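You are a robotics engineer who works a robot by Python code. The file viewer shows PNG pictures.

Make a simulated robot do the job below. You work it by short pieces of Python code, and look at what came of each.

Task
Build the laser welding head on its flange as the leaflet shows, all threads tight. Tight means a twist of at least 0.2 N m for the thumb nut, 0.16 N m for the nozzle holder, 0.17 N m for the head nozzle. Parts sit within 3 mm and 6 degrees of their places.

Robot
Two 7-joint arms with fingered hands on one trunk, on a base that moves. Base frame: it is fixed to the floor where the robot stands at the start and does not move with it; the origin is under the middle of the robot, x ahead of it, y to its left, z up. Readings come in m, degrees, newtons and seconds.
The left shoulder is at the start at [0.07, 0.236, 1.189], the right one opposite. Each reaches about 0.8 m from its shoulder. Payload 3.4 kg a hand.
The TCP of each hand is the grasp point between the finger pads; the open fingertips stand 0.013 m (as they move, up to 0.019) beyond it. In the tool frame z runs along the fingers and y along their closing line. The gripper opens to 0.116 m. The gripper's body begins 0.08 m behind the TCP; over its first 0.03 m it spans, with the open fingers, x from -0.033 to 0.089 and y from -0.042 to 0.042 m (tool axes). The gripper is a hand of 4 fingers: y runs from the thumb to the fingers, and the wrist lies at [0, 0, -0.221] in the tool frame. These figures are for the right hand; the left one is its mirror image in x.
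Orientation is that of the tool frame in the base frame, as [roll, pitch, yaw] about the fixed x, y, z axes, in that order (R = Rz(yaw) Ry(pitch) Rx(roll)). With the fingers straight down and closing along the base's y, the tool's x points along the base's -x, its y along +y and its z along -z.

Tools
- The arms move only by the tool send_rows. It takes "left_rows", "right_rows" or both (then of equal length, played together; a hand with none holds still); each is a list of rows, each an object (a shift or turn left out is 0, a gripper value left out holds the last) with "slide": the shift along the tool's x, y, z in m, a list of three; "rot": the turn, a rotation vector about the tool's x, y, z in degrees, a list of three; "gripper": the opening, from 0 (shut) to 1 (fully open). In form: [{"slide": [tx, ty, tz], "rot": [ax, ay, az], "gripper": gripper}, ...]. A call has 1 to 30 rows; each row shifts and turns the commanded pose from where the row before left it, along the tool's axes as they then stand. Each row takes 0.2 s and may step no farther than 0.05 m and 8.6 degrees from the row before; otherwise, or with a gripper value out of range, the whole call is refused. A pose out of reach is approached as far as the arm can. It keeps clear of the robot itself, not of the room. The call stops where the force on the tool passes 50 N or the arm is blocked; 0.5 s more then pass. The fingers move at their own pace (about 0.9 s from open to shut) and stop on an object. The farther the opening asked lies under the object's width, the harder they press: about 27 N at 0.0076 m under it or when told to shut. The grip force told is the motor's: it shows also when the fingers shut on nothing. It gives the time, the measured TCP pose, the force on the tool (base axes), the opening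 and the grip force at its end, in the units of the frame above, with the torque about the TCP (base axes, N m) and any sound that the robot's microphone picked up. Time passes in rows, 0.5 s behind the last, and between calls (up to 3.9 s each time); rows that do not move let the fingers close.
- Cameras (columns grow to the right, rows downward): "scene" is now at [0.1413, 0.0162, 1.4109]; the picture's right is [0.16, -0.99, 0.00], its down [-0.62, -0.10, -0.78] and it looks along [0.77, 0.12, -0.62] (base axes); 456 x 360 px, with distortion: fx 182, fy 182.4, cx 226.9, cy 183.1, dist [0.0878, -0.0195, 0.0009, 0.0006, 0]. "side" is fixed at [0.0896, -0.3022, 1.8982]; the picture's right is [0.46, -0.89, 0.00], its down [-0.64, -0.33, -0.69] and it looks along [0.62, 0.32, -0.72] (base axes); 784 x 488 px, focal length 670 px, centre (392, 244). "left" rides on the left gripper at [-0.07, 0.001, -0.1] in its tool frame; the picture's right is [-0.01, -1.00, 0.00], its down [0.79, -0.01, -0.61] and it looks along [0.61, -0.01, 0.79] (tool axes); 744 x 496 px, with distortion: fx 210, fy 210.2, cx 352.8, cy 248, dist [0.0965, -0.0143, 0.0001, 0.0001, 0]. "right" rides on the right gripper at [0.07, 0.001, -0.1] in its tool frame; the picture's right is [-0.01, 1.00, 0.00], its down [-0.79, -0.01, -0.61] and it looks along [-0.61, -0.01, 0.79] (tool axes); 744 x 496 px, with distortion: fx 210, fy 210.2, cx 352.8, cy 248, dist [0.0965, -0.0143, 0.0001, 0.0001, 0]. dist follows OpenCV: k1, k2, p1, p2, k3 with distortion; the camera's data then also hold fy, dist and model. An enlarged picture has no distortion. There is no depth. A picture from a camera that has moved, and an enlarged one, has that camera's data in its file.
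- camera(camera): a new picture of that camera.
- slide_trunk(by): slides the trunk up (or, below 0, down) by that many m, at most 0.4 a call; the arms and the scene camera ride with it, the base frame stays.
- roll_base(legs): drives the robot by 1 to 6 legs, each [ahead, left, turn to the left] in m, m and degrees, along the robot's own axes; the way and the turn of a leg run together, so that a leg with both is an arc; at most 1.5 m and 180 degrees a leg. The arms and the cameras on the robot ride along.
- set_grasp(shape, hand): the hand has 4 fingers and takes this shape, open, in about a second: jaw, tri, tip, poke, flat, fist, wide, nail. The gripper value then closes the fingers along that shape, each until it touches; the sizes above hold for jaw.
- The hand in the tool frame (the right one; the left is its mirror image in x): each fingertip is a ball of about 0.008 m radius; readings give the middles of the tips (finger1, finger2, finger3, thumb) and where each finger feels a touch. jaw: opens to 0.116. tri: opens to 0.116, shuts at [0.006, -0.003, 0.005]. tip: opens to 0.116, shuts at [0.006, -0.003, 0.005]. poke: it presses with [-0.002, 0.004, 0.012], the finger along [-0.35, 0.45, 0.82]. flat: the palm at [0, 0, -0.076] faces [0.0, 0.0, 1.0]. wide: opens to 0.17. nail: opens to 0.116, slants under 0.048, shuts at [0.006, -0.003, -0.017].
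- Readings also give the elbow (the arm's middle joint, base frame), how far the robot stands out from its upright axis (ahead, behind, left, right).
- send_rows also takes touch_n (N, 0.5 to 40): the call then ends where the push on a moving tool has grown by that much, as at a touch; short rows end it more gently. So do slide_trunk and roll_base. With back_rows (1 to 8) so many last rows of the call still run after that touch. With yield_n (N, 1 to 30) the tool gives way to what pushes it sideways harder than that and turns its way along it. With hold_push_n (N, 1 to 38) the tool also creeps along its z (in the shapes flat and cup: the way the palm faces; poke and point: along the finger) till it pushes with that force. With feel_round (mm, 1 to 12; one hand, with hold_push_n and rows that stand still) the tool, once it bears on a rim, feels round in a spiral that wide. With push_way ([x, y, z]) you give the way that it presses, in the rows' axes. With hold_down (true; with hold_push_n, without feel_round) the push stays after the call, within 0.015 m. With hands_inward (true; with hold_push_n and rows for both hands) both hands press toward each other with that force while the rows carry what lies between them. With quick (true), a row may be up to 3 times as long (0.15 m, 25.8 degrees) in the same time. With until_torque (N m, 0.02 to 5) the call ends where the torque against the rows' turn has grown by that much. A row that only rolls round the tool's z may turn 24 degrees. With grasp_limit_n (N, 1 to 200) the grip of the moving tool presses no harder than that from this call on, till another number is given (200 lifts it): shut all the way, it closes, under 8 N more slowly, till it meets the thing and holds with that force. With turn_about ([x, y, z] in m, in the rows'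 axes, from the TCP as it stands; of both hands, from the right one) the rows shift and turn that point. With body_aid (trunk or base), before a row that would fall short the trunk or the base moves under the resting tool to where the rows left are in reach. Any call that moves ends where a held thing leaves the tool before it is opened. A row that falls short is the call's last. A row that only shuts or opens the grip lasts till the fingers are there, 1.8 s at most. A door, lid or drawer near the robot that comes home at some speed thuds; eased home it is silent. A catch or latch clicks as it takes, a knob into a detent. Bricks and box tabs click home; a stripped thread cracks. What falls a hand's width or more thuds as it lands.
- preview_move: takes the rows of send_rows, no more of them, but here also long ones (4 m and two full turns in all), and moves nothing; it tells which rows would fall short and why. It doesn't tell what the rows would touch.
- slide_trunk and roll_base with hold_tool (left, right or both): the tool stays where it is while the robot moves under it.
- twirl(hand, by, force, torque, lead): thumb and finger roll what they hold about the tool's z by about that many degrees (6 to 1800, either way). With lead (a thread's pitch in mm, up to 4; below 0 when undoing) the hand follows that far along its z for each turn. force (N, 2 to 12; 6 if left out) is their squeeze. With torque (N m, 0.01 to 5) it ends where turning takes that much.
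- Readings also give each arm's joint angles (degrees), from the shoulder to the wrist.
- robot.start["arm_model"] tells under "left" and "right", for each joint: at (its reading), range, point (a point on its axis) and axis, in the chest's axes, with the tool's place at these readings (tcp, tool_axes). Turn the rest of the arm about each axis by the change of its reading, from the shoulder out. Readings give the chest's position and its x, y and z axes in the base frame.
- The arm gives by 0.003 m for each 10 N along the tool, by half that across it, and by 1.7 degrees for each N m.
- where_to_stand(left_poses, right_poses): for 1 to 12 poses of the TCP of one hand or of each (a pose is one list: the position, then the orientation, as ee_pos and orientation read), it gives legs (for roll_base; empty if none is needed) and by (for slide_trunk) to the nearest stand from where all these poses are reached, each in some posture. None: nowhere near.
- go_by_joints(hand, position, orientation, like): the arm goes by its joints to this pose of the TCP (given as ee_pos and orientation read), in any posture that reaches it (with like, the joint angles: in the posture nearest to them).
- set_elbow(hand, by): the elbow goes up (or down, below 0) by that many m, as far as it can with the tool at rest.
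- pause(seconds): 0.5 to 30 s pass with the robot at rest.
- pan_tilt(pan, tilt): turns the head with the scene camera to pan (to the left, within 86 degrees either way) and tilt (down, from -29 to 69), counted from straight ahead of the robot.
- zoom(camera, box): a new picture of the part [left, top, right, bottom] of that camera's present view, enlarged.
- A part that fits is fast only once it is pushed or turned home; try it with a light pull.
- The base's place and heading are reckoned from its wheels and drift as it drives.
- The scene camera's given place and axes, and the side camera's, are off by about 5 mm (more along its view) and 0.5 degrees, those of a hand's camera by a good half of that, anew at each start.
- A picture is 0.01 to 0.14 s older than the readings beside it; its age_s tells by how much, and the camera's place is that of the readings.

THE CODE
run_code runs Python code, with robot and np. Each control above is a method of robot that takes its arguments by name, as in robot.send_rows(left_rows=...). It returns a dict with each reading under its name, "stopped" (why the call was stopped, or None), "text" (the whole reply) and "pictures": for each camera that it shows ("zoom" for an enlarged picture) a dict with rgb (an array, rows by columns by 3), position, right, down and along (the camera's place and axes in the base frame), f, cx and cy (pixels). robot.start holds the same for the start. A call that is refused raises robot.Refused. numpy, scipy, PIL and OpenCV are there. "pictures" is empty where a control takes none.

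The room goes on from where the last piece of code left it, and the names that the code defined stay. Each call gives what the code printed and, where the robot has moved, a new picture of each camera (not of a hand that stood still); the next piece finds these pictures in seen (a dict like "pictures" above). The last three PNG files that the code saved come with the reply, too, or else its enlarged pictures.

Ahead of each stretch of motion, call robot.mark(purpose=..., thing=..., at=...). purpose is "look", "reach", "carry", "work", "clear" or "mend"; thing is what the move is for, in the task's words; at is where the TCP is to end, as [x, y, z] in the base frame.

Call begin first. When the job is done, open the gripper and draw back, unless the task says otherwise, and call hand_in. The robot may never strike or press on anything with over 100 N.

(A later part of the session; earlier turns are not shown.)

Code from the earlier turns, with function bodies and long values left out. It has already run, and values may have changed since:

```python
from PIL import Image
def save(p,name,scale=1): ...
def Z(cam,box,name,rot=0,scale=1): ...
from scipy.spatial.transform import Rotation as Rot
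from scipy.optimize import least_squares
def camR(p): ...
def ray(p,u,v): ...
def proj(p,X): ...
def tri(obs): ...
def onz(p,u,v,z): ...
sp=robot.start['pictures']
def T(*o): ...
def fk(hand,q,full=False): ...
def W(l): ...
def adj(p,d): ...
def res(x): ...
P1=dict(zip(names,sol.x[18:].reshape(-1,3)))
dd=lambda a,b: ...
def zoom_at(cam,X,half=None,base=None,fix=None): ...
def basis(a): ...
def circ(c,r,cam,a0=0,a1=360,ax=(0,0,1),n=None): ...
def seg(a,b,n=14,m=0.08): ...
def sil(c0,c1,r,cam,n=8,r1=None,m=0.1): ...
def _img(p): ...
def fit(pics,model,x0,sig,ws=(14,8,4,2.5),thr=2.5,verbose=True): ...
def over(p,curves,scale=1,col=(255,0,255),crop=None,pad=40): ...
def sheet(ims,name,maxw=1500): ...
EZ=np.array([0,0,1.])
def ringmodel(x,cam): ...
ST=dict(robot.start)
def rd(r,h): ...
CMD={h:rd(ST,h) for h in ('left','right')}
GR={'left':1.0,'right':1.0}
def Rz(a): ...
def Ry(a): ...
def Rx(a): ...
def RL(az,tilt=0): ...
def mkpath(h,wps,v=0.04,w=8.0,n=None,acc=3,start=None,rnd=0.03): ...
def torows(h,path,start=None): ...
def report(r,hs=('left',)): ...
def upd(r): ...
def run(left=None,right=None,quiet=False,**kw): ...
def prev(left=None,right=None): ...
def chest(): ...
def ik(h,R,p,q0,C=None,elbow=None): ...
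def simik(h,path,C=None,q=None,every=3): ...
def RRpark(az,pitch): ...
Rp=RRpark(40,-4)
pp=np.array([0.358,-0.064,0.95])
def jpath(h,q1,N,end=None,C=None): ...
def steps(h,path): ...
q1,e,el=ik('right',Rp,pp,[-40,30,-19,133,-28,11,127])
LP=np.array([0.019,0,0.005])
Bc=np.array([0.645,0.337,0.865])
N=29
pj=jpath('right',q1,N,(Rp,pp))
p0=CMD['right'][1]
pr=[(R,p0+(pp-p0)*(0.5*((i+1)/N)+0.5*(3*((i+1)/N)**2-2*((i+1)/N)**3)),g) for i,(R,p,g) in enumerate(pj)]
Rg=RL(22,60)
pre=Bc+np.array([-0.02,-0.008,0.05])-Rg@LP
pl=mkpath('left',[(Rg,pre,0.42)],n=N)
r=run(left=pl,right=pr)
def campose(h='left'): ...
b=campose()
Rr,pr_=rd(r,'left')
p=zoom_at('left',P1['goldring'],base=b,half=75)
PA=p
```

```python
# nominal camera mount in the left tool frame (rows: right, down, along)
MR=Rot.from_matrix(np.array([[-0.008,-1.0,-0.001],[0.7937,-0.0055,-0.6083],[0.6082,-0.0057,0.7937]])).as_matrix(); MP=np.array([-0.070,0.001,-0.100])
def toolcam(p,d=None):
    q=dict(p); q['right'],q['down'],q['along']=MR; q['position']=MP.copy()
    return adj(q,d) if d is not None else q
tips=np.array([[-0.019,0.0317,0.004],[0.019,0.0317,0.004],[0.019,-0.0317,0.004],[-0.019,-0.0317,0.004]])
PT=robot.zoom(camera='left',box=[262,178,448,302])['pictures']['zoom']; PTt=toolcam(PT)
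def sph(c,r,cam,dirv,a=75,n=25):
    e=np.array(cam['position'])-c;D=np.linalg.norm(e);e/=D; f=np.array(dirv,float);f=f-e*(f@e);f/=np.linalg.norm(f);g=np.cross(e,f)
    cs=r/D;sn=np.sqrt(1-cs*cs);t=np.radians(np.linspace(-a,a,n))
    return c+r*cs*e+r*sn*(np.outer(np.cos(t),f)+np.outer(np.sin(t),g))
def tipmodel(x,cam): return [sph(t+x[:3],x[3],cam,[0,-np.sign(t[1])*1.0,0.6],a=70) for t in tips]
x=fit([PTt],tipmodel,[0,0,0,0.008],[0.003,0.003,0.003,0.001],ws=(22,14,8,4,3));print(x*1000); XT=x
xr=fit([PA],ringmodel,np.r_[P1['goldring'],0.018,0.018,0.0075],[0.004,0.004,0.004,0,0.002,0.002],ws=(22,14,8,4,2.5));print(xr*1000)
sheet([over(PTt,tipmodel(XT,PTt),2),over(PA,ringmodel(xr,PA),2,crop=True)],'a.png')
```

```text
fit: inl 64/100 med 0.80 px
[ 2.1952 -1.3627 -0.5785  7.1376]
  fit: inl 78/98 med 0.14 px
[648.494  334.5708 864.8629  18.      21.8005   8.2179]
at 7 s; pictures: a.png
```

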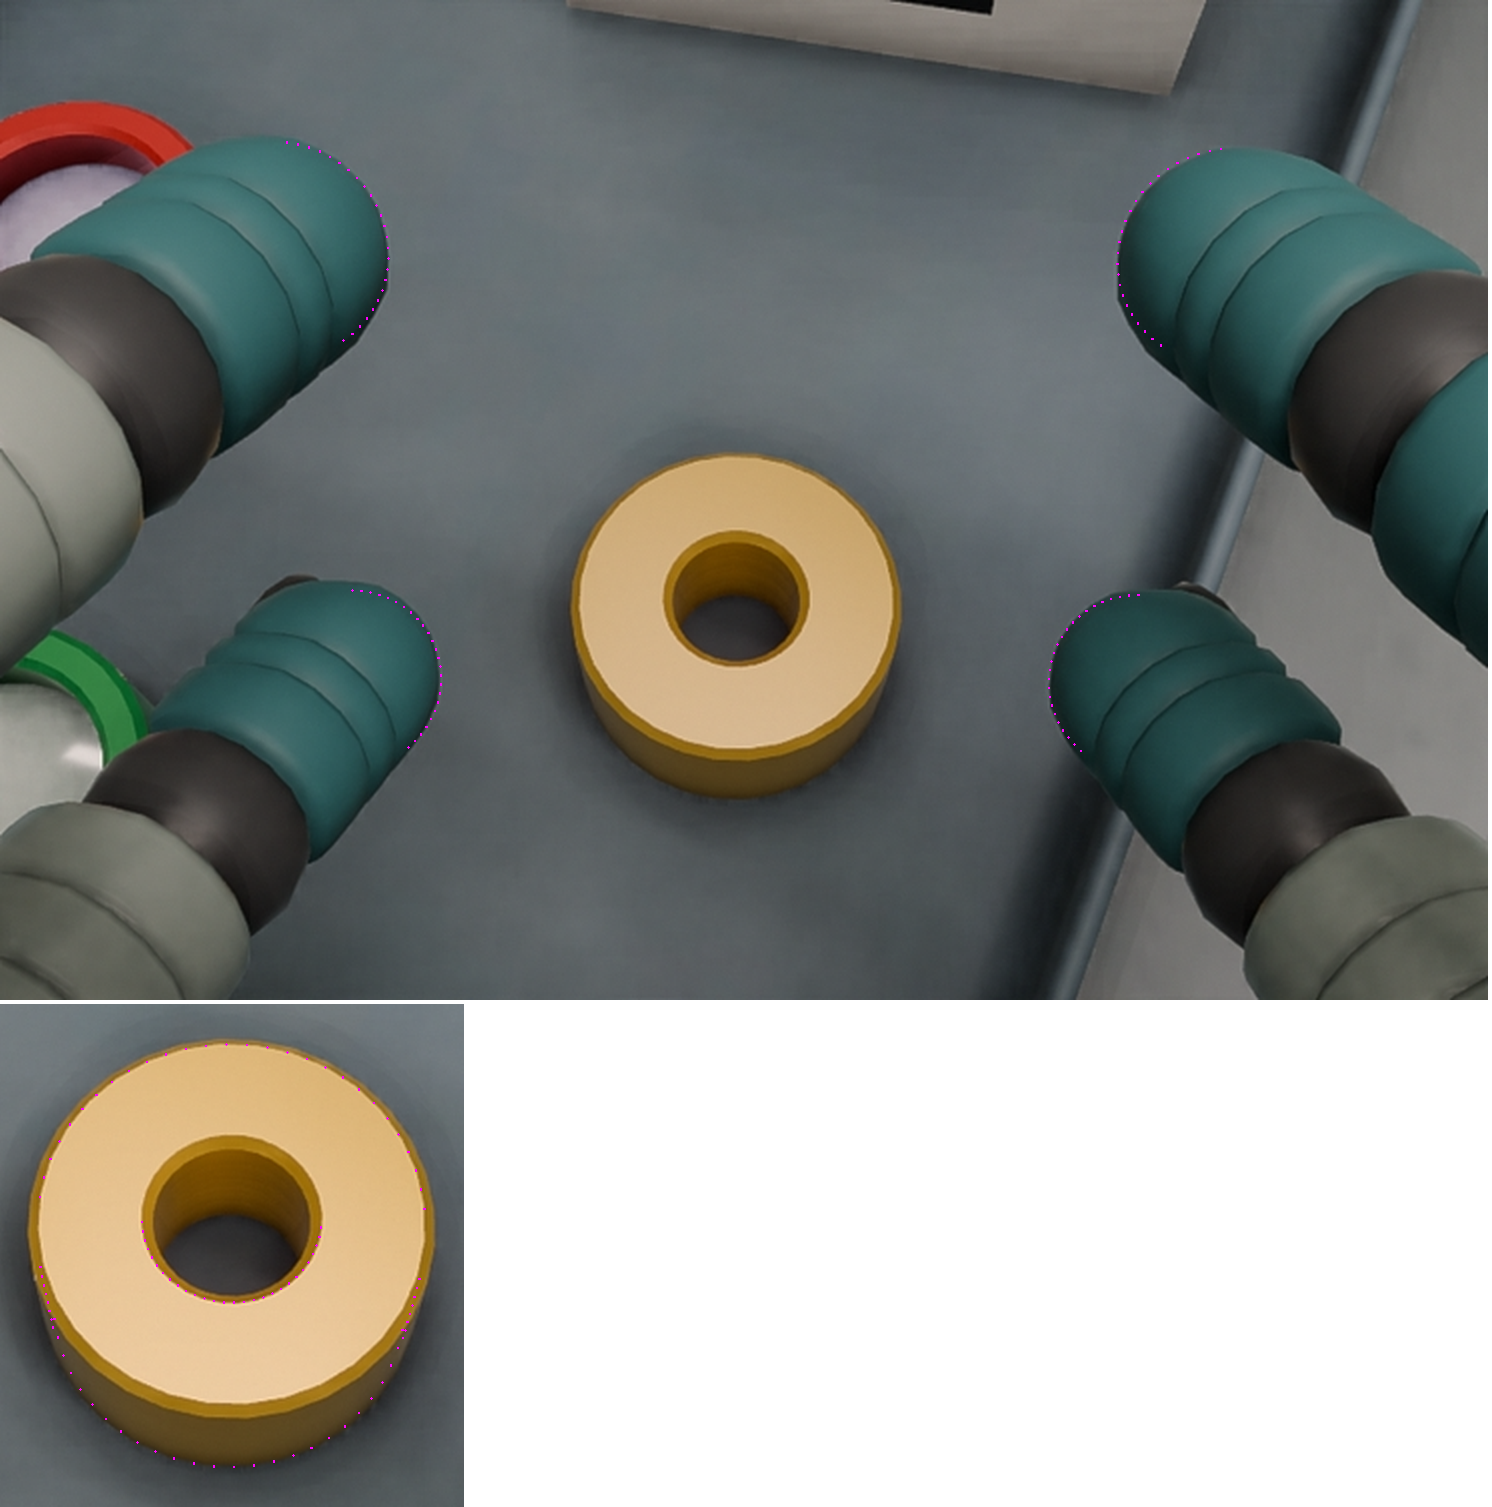

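```python
def coarse(p,model,x0,rng=24,scales=(0.96,0.98,1,1.02,1.04),free=(0,1,2),step=1.0):
    """grid search of image shift and scale, then back to the free params"""
    g=_img(p); gx=np.gradient(g,axis=2); gy=np.gradient(g,axis=1)
    uv=[proj(p,c) for c in model(np.array(x0,float),p)]; tg=np.vstack([np.gradient(q,axis=0) for q in uv]); uv=np.vstack(uv)
    nn=np.c_[-tg[:,1],tg[:,0]]; nn/=np.linalg.norm(nn,axis=1)[:,None]+1e-12
    H,Wd=g.shape[1:]; c=uv.mean(0); best=(-1,)
    d=np.arange(-rng,rng+0.1,step); DU,DV=[a.ravel() for a in np.meshgrid(d,d)]
    for sc in scales:
        q=c+(uv-c)*sc
        U=np.clip(q[None,:,0]+DU[:,None],0,Wd-1).astype(int);V=np.clip(q[None,:,1]+DV[:,None],0,H-1).astype(int)
        s_=np.sqrt(np.minimum(np.sqrt(((gx[:,V,U]*nn[:,0]+gy[:,V,U]*nn[:,1])**2).sum(0)),30)).mean(1)
        j=s_.argmax()
        if s_[j]>best[0]: best=(s_[j],q+[DU[j],DV[j]],sc,DU[j],DV[j])
    x0=np.array(x0,float);fr=list(free)
    def f(y):
        x=x0.copy();x[fr]+=y*1e-3; return np.r_[(proj(p,np.vstack(model(x,p)))-best[1]).ravel(),y*0.05]
    y=least_squares(f,np.zeros(len(fr)),max_nfev=10).x; x=x0.copy();x[fr]+=y*1e-3; return x
def ring2(x,cam):
    c=x[:3];R,h,ri,ch=x[3:7]; ax=EZ if len(x)<9 else np.array([x[7],x[8],1.])/np.linalg.norm([x[7],x[8],1.])
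    if 'up' in cam: ax=cam['up']@ax
    return [circ(c,R-ch,cam,0,354,ax),circ(c-ax*ch,R,cam,0,354,ax),circ(c,ri+ch,cam,0,350,ax,n=36),circ(c-ax*ch,ri,cam,110,250,ax,n=16),circ(c-ax*(h-ch),R,cam,-70,70,ax)]+sil(c-ax*ch,c-ax*(h-ch),R,cam,n=5)
x0=np.r_[P1['goldring'],0.018,0.018,0.0071,0.0009]
x=coarse(PA,ring2,x0); xr=fit([PA],ring2,x,[0.004,0.004,0.004,0,0.002,0.001,0.0003],ws=(3,2.5,2));print(xr*1000)
def tipmodel2(x,cam):
    o=[]
    for t in tips:
        dv=np.array([0,-np.sign(t[1])*np.sin(x[4]),np.cos(x[4])]);c=t+x[:3]+np.array([0,np.sign(t[1])*x[5],0])
        o+=sil(c-dv*0.001,c-dv*0.013,x[3],cam,n=8)+[sph(c,x[3],cam,[0,-np.sign(t[1]),0.3],a=50,n=12)]
    return o
x=fit([PTt],tipmodel2,[0.002,-0.0013,0,0.008,0.6,0],[0.003,0.003,0.003,0.001,0.2,0.0005],ws=(16,10,6,4));print(x*1000); XT=x
sheet([over(PTt,tipmodel2(XT,PTt),1),over(PA,ring2(xr,PA),1.5,crop=True)],'a.png')
```

```text
fit: inl 201/203 med 0.09 px
[646.1628 333.712  871.2057  18.      17.9657   6.9719   0.9667]
  fit: inl 87/112 med 0.55 px
[  3.6465  -1.2929   1.0961   8.3905 389.2134   1.7727]
at 7 s; pictures: a.png
```

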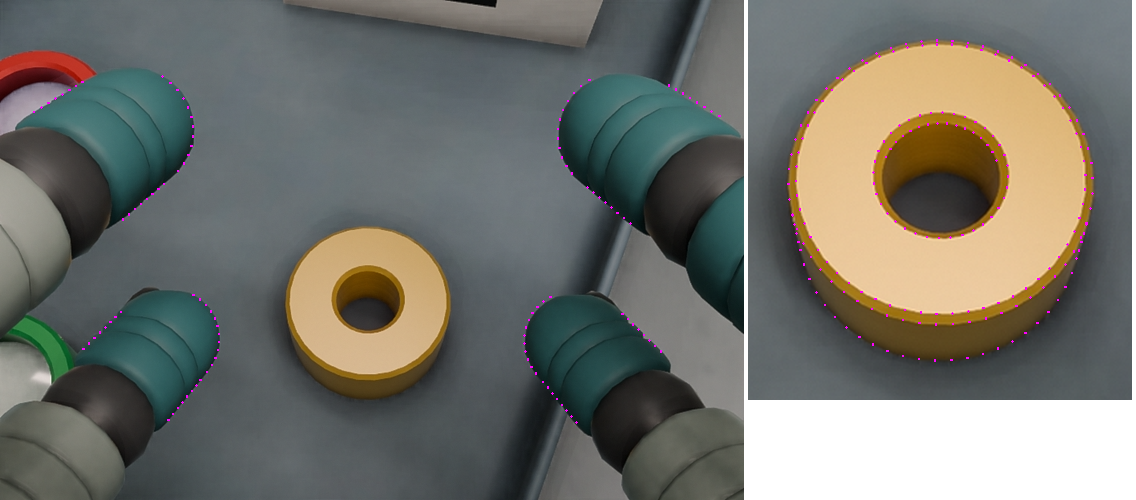

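```python
MP=np.array([-0.072,0.0023,-0.0991])
def lcam(p,pose=None):
    R,t=pose if pose else CMD['left']; q=dict(p); q['right'],q['down'],q['along']=MR@R.T; q['position']=t+R@MP; return q
def lbase(): return lcam(campose('left'))
def lz(X,half=None,b=None): return lcam(zoom_at('left',X,half,b if b is not None else lbase()))
def inhand(X): R,t=CMD['left']; return R.T@(np.array(X)-t)
PAc=lcam(PA); x=coarse(PAc,ring2,xr); xr2=fit([PAc],ring2,x,[0.004,0.004,0.004,0,0,0,0],ws=(3,2)); print(xr2*1000)
LP=np.array([0.019,0,0.004])
Bc=xr2[:3]-EZ*0.005
tg=Bc-Rg@LP; print(tg)
robot.mark(purpose='reach',thing='brass collar (step 2)',at=[float(a) for a in tg])
pl=mkpath('left',[(Rg,tg+EZ*0.02),(Rg,tg)],v=0.012,rnd=0.015)
r=run(left=pl)
p=lz(xr2[:3],half=80); x=coarse(p,ring2,xr2); xr3=fit([p],ring2,x,[0.004,0.004,0.004,0,0,0,0],ws=(3,2)); print(xr3*1000)
q=zoom_at('right',Bc,half=62); s_=zoom_at('side',Bc)
sheet([over(p,ring2(xr3,p)),Image.fromarray(q['rgb'])],'a.png')
```

```text
fit: inl 200/203 med 0.09 px
[646.4869 337.8788 872.4962  18.      17.9657   6.9719   0.9667]
[0.6521 0.3401 0.886 ]
t 9.3 stopped None
  left [0.6523 0.338  0.8878] err [ 0.2 -2.1  1.8] [-0.  -0.   0.1] F [0.7, 0.0, 0.9] T [-0.08, -0.02, 0.0] gap 0.0488 0.1 
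   q [93.9, 44.0, -131.5, 90.2, -164.6, 54.1, 28.4] elb [0.2827, 0.4134, 1.1894] chest z 1.1921
  > left joints allow a turn about the tool's z of: [210.0, -140.0]
  fit: inl 200/203 med 0.13 px
[645.7342 338.2355 870.7427  18.      17.9657   6.9719   0.9667]
at 9 s; pictures: scene, left, side, a.png
```

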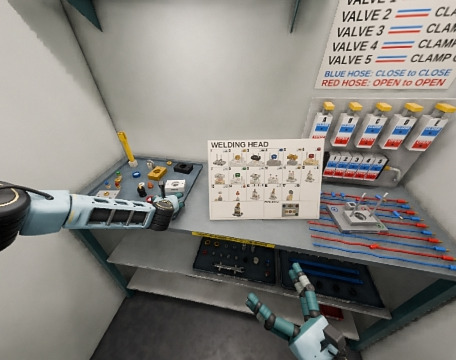

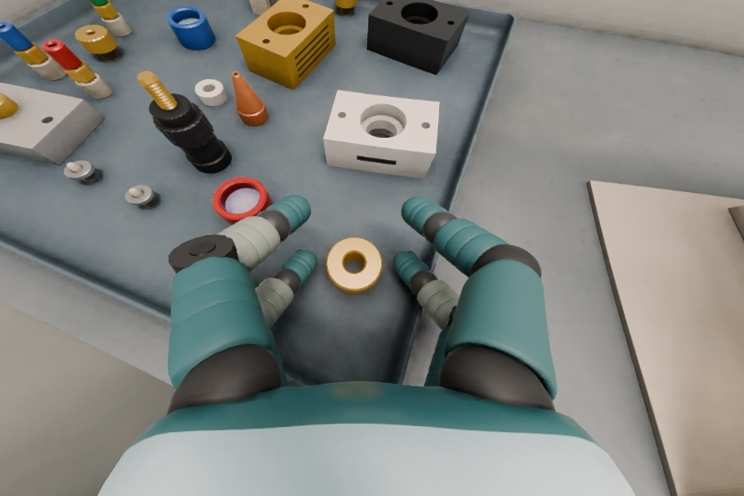

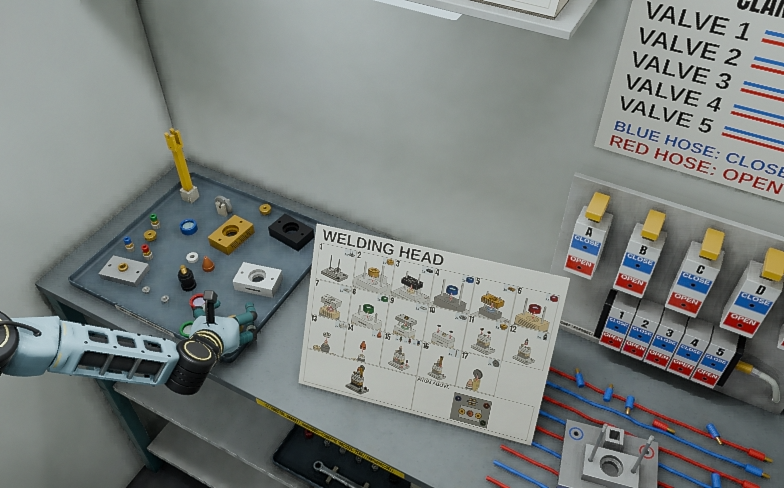

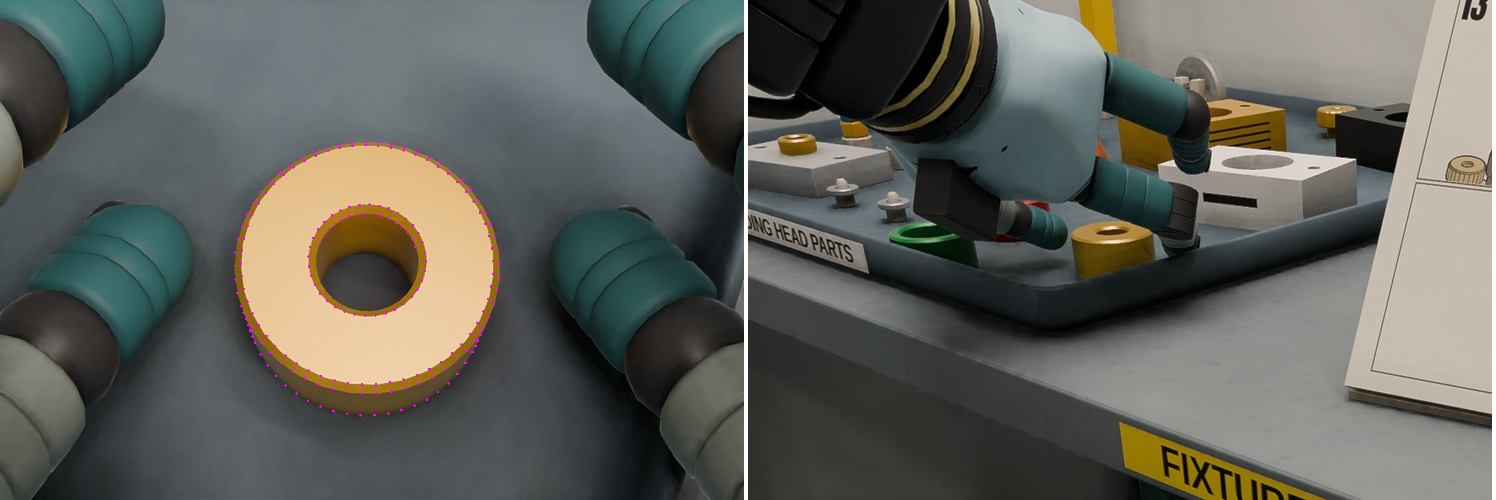

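```python
Bc=xr3[:3]-EZ*0.005; tg=Bc-Rg@LP
pl=[(Rg,(CMD['left'][1]+tg)/2,0.40),(Rg,tg,0.37),(Rg,tg,0.34),(Rg,tg,0.31),(Rg,tg,0.285),(Rg,tg,0.265),(Rg,tg,0.265)]
r=run(left=pl); print(r['left_fingertips'])
def ringfit(x0,half=80,tilt=True,rng=24,b=None):
    p=lz(x0[:3],half=half,b=b); x0=np.r_[x0[:7],x0[7:9] if len(x0)>=9 else (0,0)]
    x=coarse(p,ring2,x0,rng=rng); t=0.05 if tilt else 0
    x=fit([p],ring2,x,[0.004,0.004,0.004,0,0,0,0,t,t],ws=(5,3,2)); print(x[:3]*1000,'tilt deg',np.degrees(x[7:9]),'in hand',inhand(x[:3])*1000); return x,p
xr4,p=ringfit(xr3)
q=zoom_at('right',Bc,half=62)
sheet([over(p,ring2(xr4,p)),Image.fromarray(q['rgb'])],'a.png')
```

```text
t 11.2 stopped None
  left [0.6508 0.3374 0.8847] err [-0.5 -3.1  0.5] [0.01 0.11 0.09] F [-1.0, 0.3, 0.8] T [-0.01, 0.02, -0.02] gap 0.0308 0.1 
   q [94.6, 43.3, -133.2, 90.4, -164.5, 54.0, 29.8] elb [0.2832, 0.4076, 1.1923] chest z 1.1923
  > left joints allow a turn about the tool's z of: [210.0, -140.0]
[[-0.0183, 0.0209, 0.0043], [0.0184, 0.025, 0.0048], [0.0189, -0.0249, 0.0046], [-0.0187, -0.0232, 0.0035]]
  fit: inl 201/203 med 0.13 px
[646.5765 338.6584 871.3625] tilt deg [ 0.0082 -0.164 ] in hand [13.6634  0.0766  2.0036]
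at 11 s; pictures: scene, left, side, a.png
```

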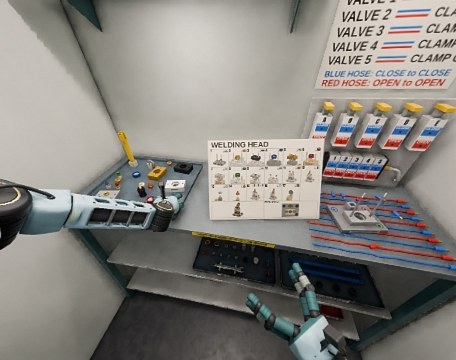

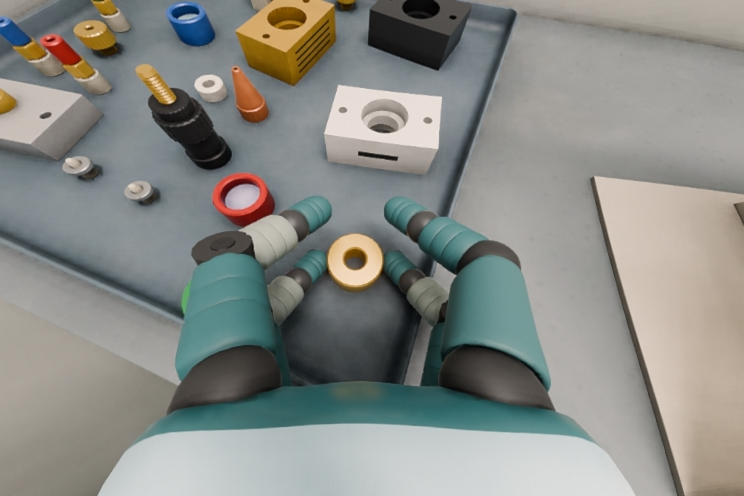

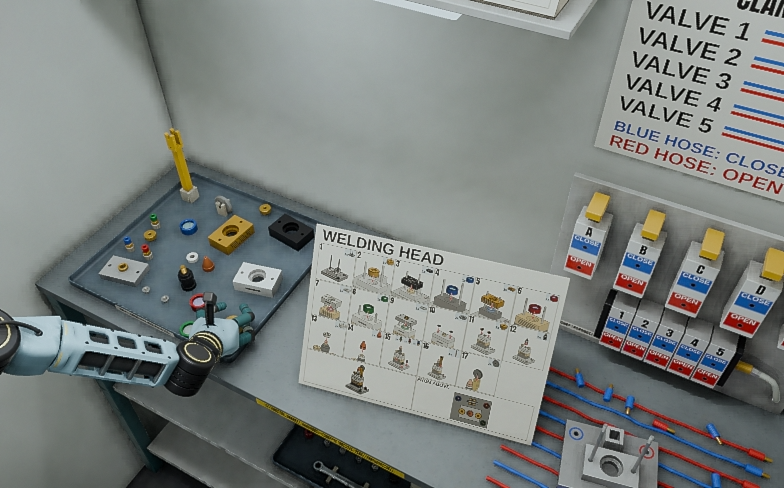

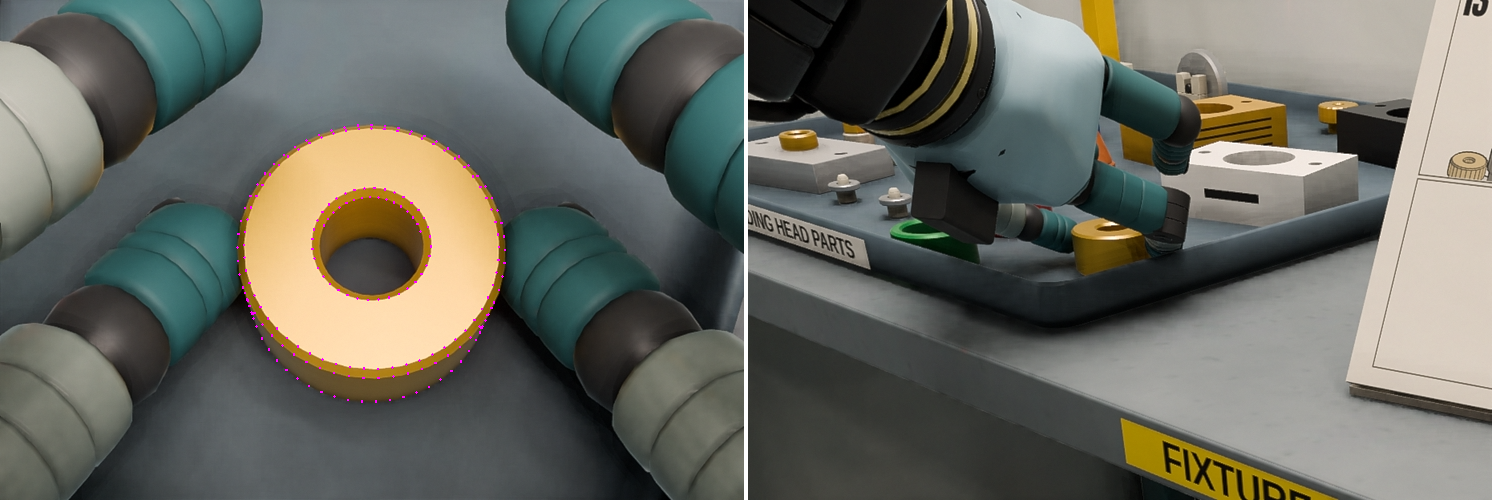

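```python
print([k for k in r.keys()]); print([l for l in r['text'].split('\n') if 'touch' in l or 'feel' in l])
robot.mark(purpose='carry',thing='brass collar (step 2)',at=[0.68,-0.384,0.91])
p0=CMD['left'][1].copy(); ih=inhand(xr4[:3])
pl=[(Rg,p0,0.25),(Rg,p0+EZ*0.002,0.25),(Rg,p0+EZ*0.008,0.25),(Rg,p0+EZ*0.018,0.25),(Rg,p0+EZ*0.03,0.25),(Rg,p0+EZ*0.04,0.25)]
r=run(left=pl); print(r['left_fingertips'],[l for l in r['text'].split('\n') if 'touch' in l or 'feel' in l])
x=xr4.copy(); x[:3]=CMD['left'][1]+Rg@ih
xr5,p=ringfit(x)
q=zoom_at('right',x[:3],half=62)
sheet([over(p,ring2(xr5,p)),Image.fromarray(q['rgb'])],'a.png')
```

```text
['stopped', 'text', 'time', 'left_ee_pos', 'left_orientation', 'left_force', 'left_mean force', 'left_wrist_torque', 'left_finger_gap', 'left_gripper_force', 'left_shape', 'left_fingertips', 'left_touch', 'left_joint angles', 'left_elbow', 'right_ee_pos', 'right_orientation', 'right_force', 'right_mean force', 'right_wrist_torque', 'right_finger_gap', 'right_gripper_force', 'right_shape', 'right_fingertips', 'right_joint angles', 'right_elbow', "left joints allow a turn about the tool's z of", 'trunk travel left (down, up)', 'robot x, y, heading', 'stands out', 'chest position', 'chest axes', 'head pan, tilt', 'pictures']
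['left_touch: [-, [0.0177, 0.0182, 0.0046], [0.0192, -0.0179, 0.0042], -]']
t 13.2 stopped None
  left [0.6491 0.3385 0.9253] err [-2.2 -2.   1.1] [0.01 0.11 0.09] F [-0.2, 0.0, 0.2] T [-0.03, -0.02, -0.01] gap 0.0283 0.0 
   q [96.9, 49.0, -126.9, 95.8, -161.1, 56.5, 20.4] elb [0.2664, 0.4278, 1.2002] chest z 1.1898
  > left joints allow a turn about the tool's z of: [200.0, -160.0]
[[-0.0195, 0.0219, 0.005], [0.0194, 0.0215, 0.0043], [0.0194, -0.022, 0.0041], [-0.0191, -0.0219, 0.0054]] []
  fit: inl 32/203 med 0.64 px
[645.5507 339.7799 903.0552] tilt deg [-0.6744  2.0393] in hand [21.1233  1.5007  5.6974]
at 13 s; pictures: scene, left, side, a.png
```

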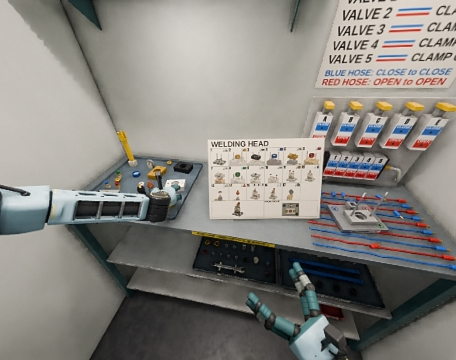

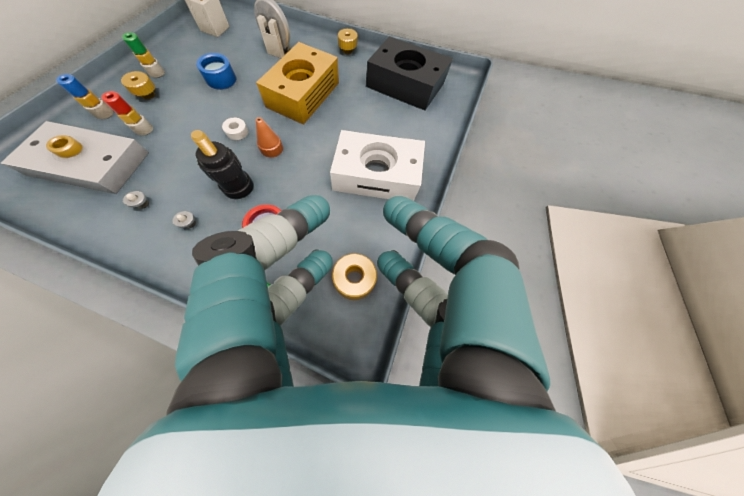

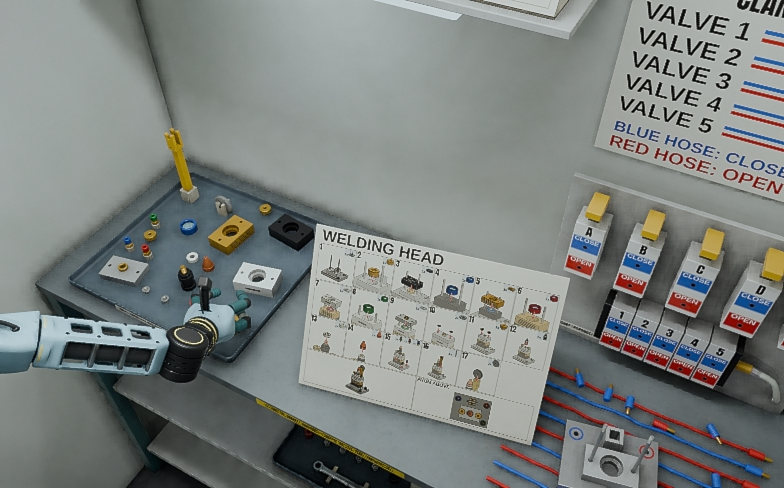

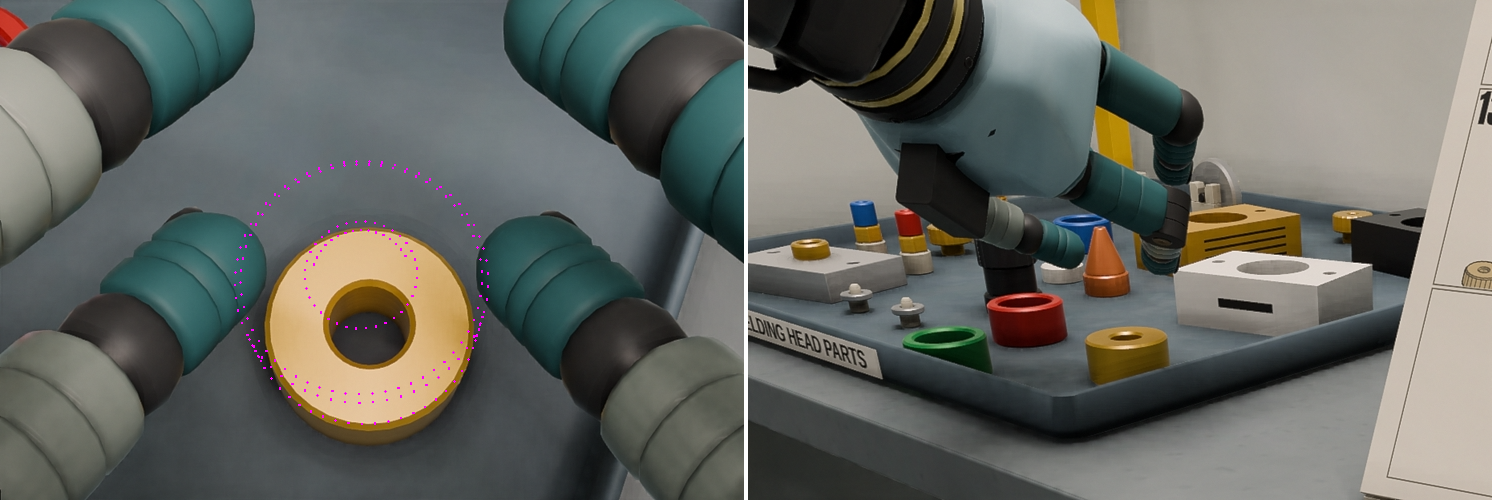

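```python
x=xr4.copy(); xr5,p=ringfit(x,rng=30,tilt=False)
Bc=xr5[:3]-EZ*0.0055; tg=Bc-Rg@LP
robot.mark(purpose='mend',thing='brass collar (step 2)',at=[float(a) for a in tg])
pl=mkpath('left',[(Rg,tg+EZ*0.018,0.40),(Rg,tg,0.40)],v=0.010,rnd=0.01)
r=run(left=pl)
xr5,p=ringfit(xr5,tilt=False)
Bc=xr5[:3]-EZ*0.0055; tg2=Bc-Rg@LP; print((tg2-tg)*1000)
if np.linalg.norm(tg2-tg)<0.003:
    r=run(left=[(Rg,tg2,0.36),(Rg,tg2,0.30),(Rg,tg2,0.0),(Rg,tg2,0.0)],grasp_limit_n=20); print(r['left_fingertips'],r.get('left_touch'))
    xr6,p=ringfit(xr5)
    q=zoom_at('right',Bc,half=62)
    sheet([over(p,ring2(xr6,p)),Image.fromarray(q['rgb'])],'a.png')
```

```text
fit: inl 200/203 med 0.10 px
[647.6972 338.8626 871.2899] tilt deg [ 0.0082 -0.164 ] in hand [47.8095 -0.1539 23.0061]
t 15.3 stopped None
  left [0.6523 0.3394 0.8876] err [-1.  -1.7  3.4] [-0.18  0.04  0.14] F [0.7, 1.5, 3.2] T [-0.11, 0.02, 0.04] gap 0.0458 0.0 
   q [94.4, 43.5, -132.4, 90.0, -164.3, 53.8, 29.1] elb [0.2832, 0.4108, 1.1918] chest z 1.192
  > left joints allow a turn about the tool's z of: [210.0, -140.0]
  fit: inl 203/203 med 0.14 px
[646.7703 339.0312 869.6567] tilt deg [ 0.0082 -0.164 ] in hand [16.0494  0.5035  1.3769]
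[-0.9269  0.1685 -1.6331]
t 21.4 stopped None
  left [0.6523 0.339  0.8835] err [-0.1 -2.3  0.9] [-0.03  0.2  -0.01] F [-0.2, -0.5, 0.5] T [-0.01, -0.02, 0.0] gap 0.0095 20.1 
   q [95.0, 42.7, -134.1, 89.8, -164.3, 53.5, 30.5] elb [0.2879, 0.4047, 1.1912] chest z 1.1923
  > left joints allow a turn about the tool's z of: [210.0, -140.0]
[[-0.0192, 0.0051, 0.0041], [0.0193, 0.0225, 0.0042], [0.0192, -0.0212, 0.004], [-0.0194, -0.0053, 0.0029]] [None, [0.018, 0.0171, 0.0042], [0.0188, -0.0182, 0.0045], None]
  fit: inl 192/203 med 0.18 px
[645.8501 339.591  871.1763] tilt deg [-0.0072 -0.0641] in hand [13.2426  0.8638 -0.0671]
at 25 s; pictures: scene, left, side, a.png
```

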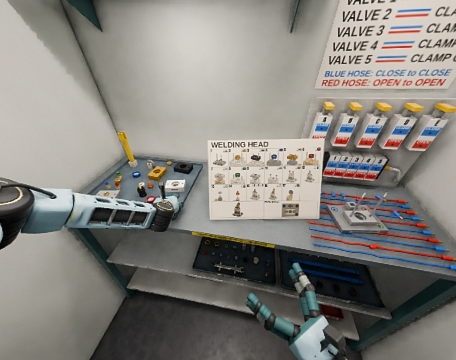

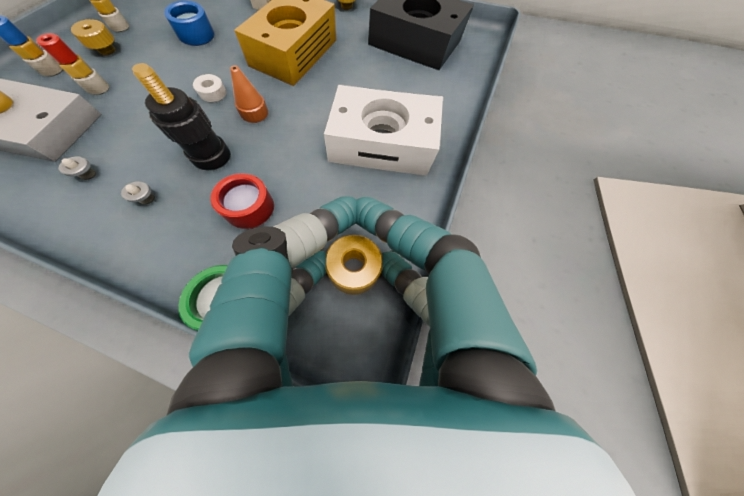

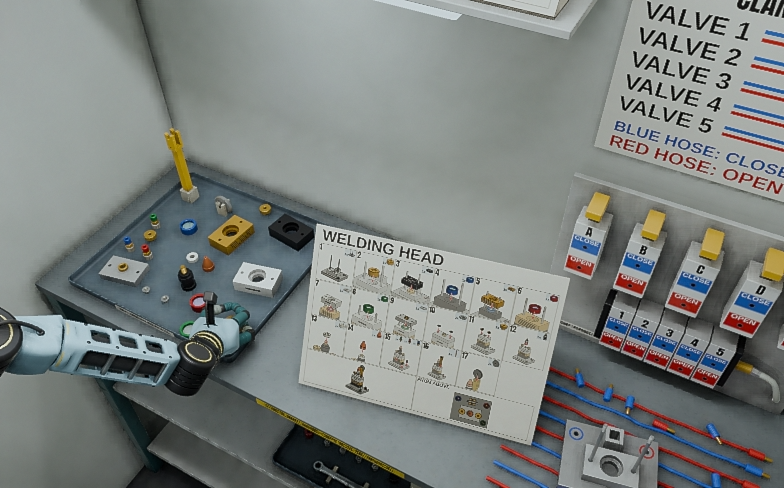

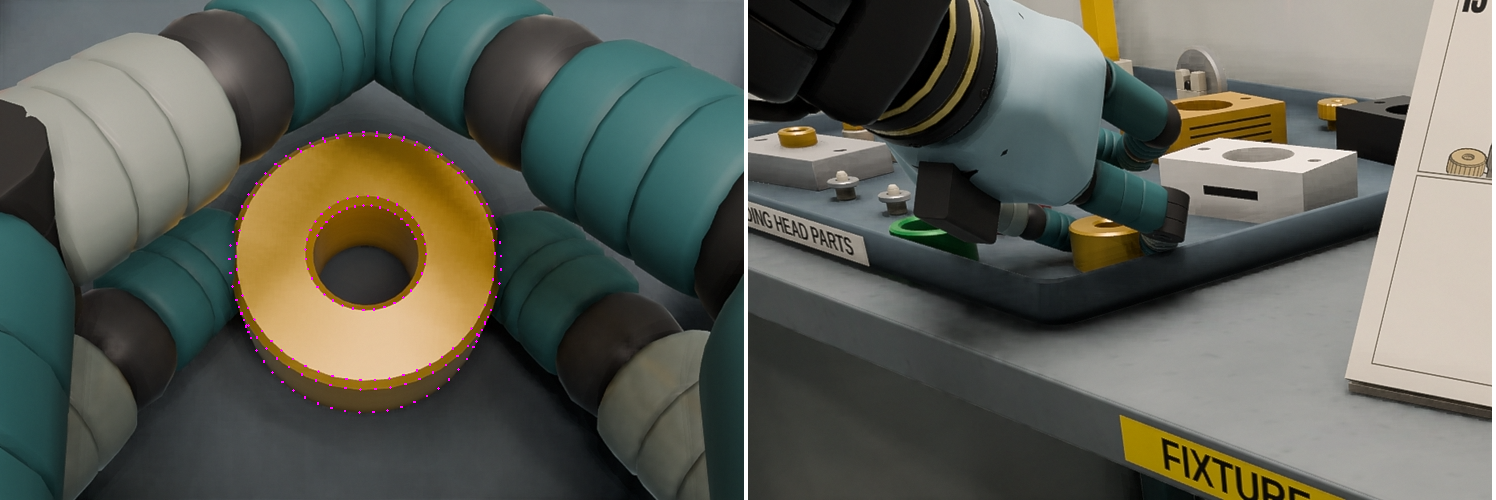

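```python
robot.mark(purpose='carry',thing='brass collar (step 2)',at=[0.68,-0.384,0.91])
p0=CMD['left'][1].copy(); ih=inhand(xr6[:3])
pl=[(Rg,p0+EZ*d,0.0) for d in (0.002,0.007,0.015,0.025,0.035,0.04)]
r=run(left=pl); print(r['left_fingertips'],r.get('left_touch'))
x=xr6.copy(); x[:3]=CMD['left'][1]+Rg@ih
xr7,p=ringfit(x)
q=zoom_at('right',x[:3],half=62)
sheet([over(p,ring2(xr7,p)),Image.fromarray(q['rgb'])],'a.png')
```

```text
t 27.9 stopped None
  left [0.6526 0.3396 0.9227] err [ 0.2 -1.7  0.1] [-0.03  0.2  -0.01] F [0.4, -0.7, -1.9] T [0.01, -0.03, 0.03] gap 0.0092 20.1 
   q [97.6, 48.3, -128.0, 95.1, -160.8, 55.8, 21.0] elb [0.2676, 0.4255, 1.1963] chest z 1.189
  > left joints allow a turn about the tool's z of: [200.0, -160.0]
[[-0.0192, 0.0051, 0.0041], [0.0193, 0.0225, 0.0042], [0.0192, -0.0212, 0.004], [-0.0194, -0.0053, 0.0029]] [None, [0.0175, 0.0179, 0.0041], [0.0188, -0.0168, 0.0034], None]
  fit: inl 189/203 med 0.20 px
[645.8532 339.6236 910.9057] tilt deg [0.0004 0.0432] in hand [13.4694  0.8928  0.0814]
at 32 s; pictures: scene, left, side, a.png
```

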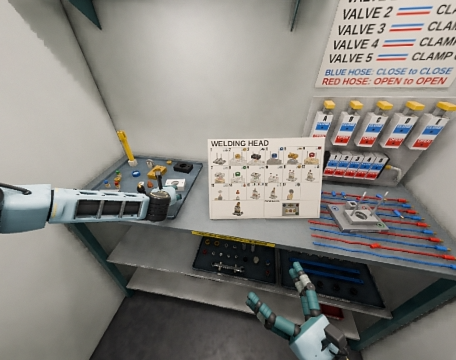

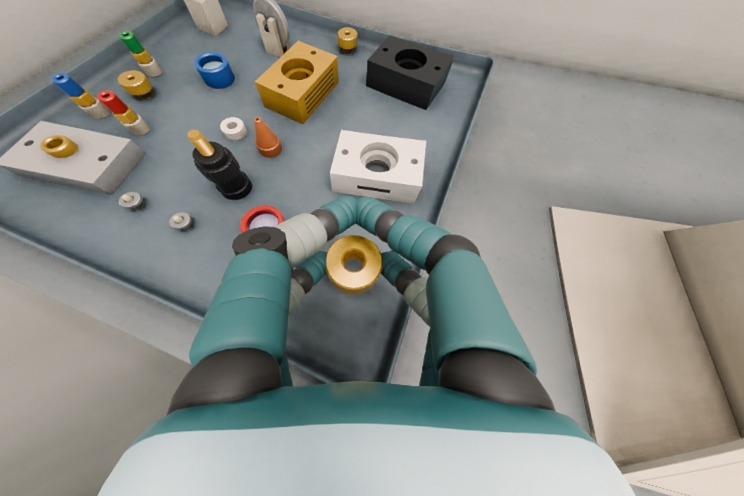

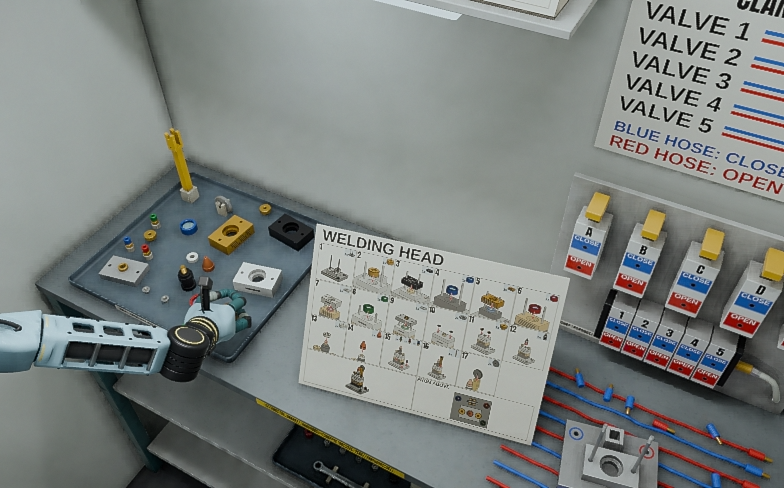

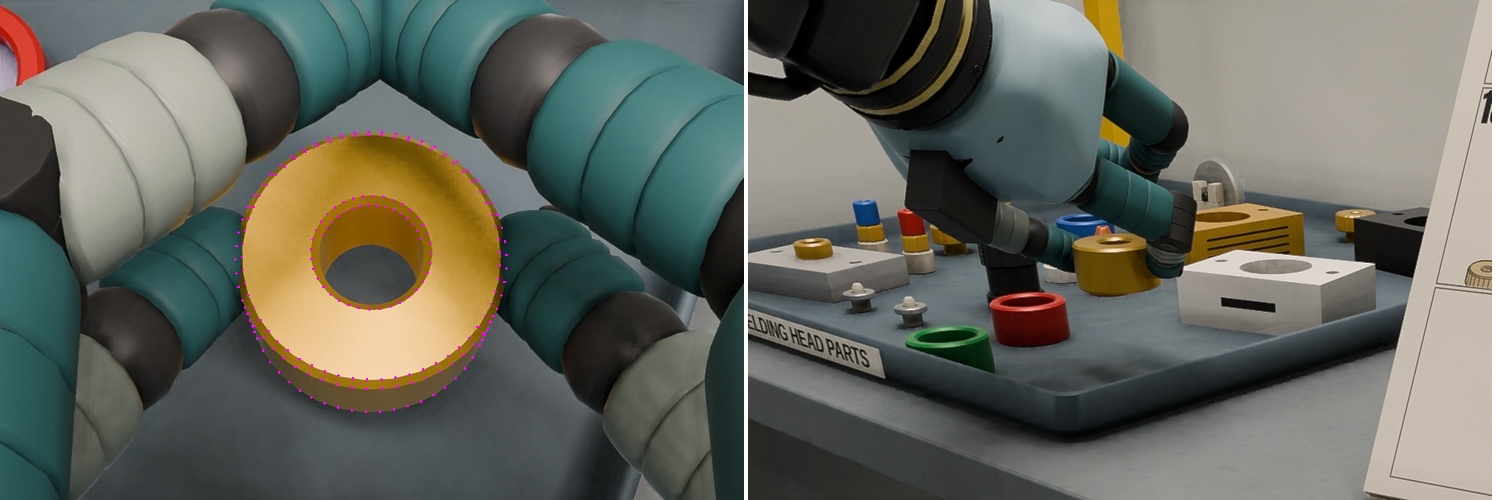

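```python
IH=inhand(xr7[:3])
def basepose(): x,y,h=ST['robot x, y, heading']; return np.array([x,y,h])
def twist_end(a,l,th):
    t=np.radians(th)
    if abs(t)<1e-6: return np.array([a,l])
    return np.array([np.sin(t)/t*a-(1-np.cos(t))/t*l,(1-np.cos(t))/t*a+np.sin(t)/t*l])
e=twist_end(0.262,-0.13,-30); print(e)
Bn=np.r_[e,0]; FC=np.array([0.680,-0.384,0.8866])
ringr=Rz(30)@(np.array([0.672,-0.375,0.985])-Bn); Rc_=RL(-79+30,60); tcpc=ringr-Rc_@IH; print(ringr,tcpc)
pl=mkpath('left',[(RL(10,60),np.array([0.61,0.28,0.97])),(Rc_,tcpc)],v=0.03,w=6); print(len(pl)); simik('left',pl,every=3)
o,d=ray(sp['left'],1200/2,650/2); print('jamb',o+d*(-0.17-o[0])/d[0])
```

```text
[ 0.2169 -0.1912]
[0.486  0.0683 0.985 ] [0.4897 0.0627 0.9967]
16
0 [0.648 0.336 0.927] [  98.   49. -128.   96. -161.   55.   21.] e0.0 elb [0.27 0.43 1.2 ]
3 [0.614 0.286 0.965] [ 105.   55. -129.  111. -162.   56.   15.] e0.0 elb [0.24 0.45 1.22]
6 [0.579 0.224 0.977] [  73.   66.  -91.  121. -164.   51.  -11.] e0.3 elb [0.2  0.47 1.15]
9 [0.545 0.162 0.984] [  75.   68.  -93.  126. -160.   41.  -21.] e0.0 elb [0.19 0.48 1.16]
12 [0.51  0.1   0.992] [  80.   66.  -97.  128. -149.   30.  -36.] e0.0 elb [0.2  0.47 1.16]
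15 [0.49  0.063 0.997] [  86.   63. -102.  128. -139.   24.  -46.] e0.0 elb [0.22 0.47 1.17]
jamb [-0.17   -0.3664  0.7789]
at 32 s; pictures: none, as the robot has not moved
```

```python
def after_ride(r,b0,c0):
    """carry the commanded poses along with the base and trunk"""
    upd(r)
    for h in ('left','right'):
        R,p=rd(r,h); Rc=CMD[h][0]
        M=R@Rc.T; yaw=np.degrees(np.arctan2(M[1,0]-M[0,1],M[0,0]+M[1,1]))
        A0=c0[0];A1=chest()[0]; yc=np.degrees(np.arctan2(A1[1,0],A1[0,0])-np.arctan2(A0[1,0],A0[0,0]))
        CMD[h]=(Rz((yaw+yc)/2 if abs(yc)>0.02 or abs(yaw)>0.5 else 0)@Rc,p)
def drive(legs,**kw):
    b0=basepose();c0=chest(); r=robot.roll_base(legs=[[float(a) for a in l] for l in legs],**kw); after_ride(r,b0,c0); report(r); print('  base',r['robot x, y, heading'],'out',r['stands out'],r['chest position'],np.round(np.degrees(np.arctan2(r['chest axes'][0][1],r['chest axes'][0][0])),2)); return r
def trunk(by):
    b0=basepose();c0=chest(); r=robot.slide_trunk(by=float(by)); after_ride(r,b0,c0); print('trunk',r['chest position'],r['stopped']); return r
r=run(left=pl); print(r.get('left_touch'),r['stands out'])
if not r['stopped']:
    trunk(0.06)
    r=drive([[0.262,-0.13,-30]]); print(r.get('left_touch'))
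```

```text
t 37.9 stopped None
  left [0.4898 0.0608 0.9972] err [ 0.1 -1.9  0.5] [-0.17  0.05  0.14] F [-0.6, 0.4, -0.8] T [-0.02, 0.03, -0.02] gap 0.0092 20.1 
   q [74.3, 63.3, -89.4, 128.3, -135.7, 28.6, -52.8] elb [0.2123, 0.4688, 1.1482] chest z 1.1866
  > left joints allow a turn about the tool's z of: [160.0, -290.0]
[None, [0.0183, 0.0176, 0.0046], [0.0187, -0.0174, 0.0036], None] [0.519, 0.263, 0.529, 0.465]
trunk [0.0024, 0.0013, 1.2469] None
t 43.0 stopped None
  left [ 0.6703 -0.3873  1.0565] err [0. 0. 0.] [-0.02  0.1   0.21] F [0.7, 0.7, -1.0] T [-0.03, 0.02, 0.02] gap 0.0092 19.8 
   q [74.1, 63.3, -89.3, 128.2, -135.6, 28.6, -53.0] elb [0.6339, 0.1029, 1.2103] chest z 1.2491
  base [0.2172, -0.1902, -30.0] out [0.52, 0.263, 0.529, 0.465] [0.2181, -0.1936, 1.2491] -30.2
[None, [0.019, 0.0178, 0.004], [0.0192, -0.016, 0.004], None]
at 43 s; pictures: scene, right, left, side
```

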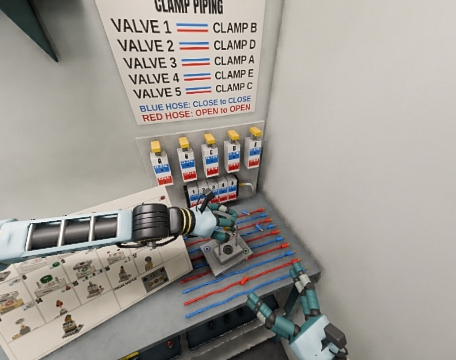

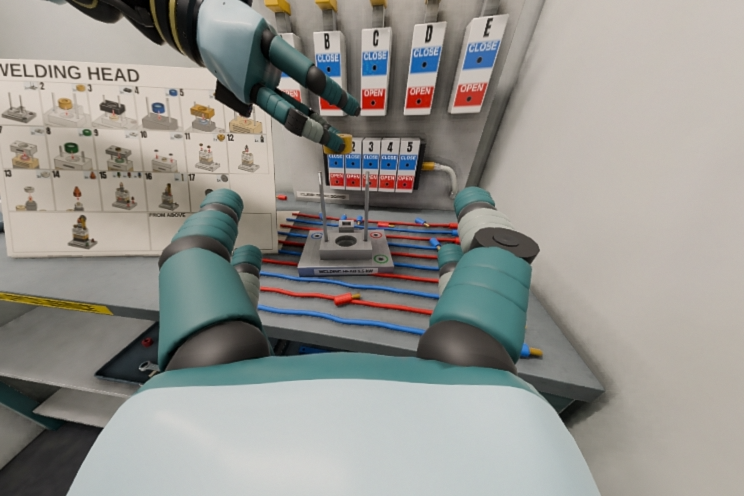

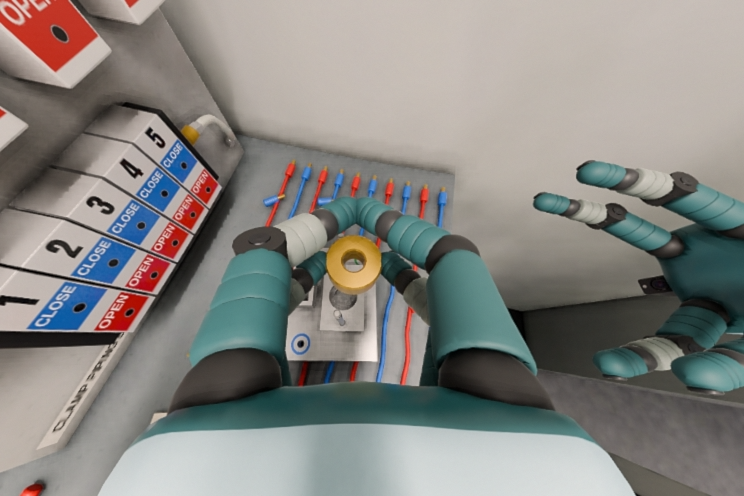

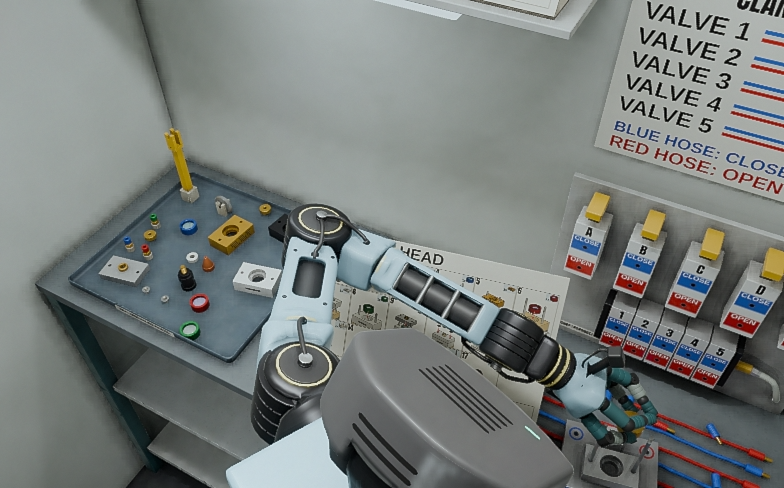

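```python
FC=np.array([0.680,-0.384,0.8866])
pR=zoom_at('right',FC+EZ*0.035,half=90); pL=lz(FC+np.array([0,0.01,0]),half=90); pS=zoom_at('scene',FC+EZ*0.01,half=38)
save(pR,'a.png',1.5); save(pL,'b.png',1.5); save(pS,'c.png',1.5)
```

```text
at 48 s; pictures: a.png, b.png, c.png
```

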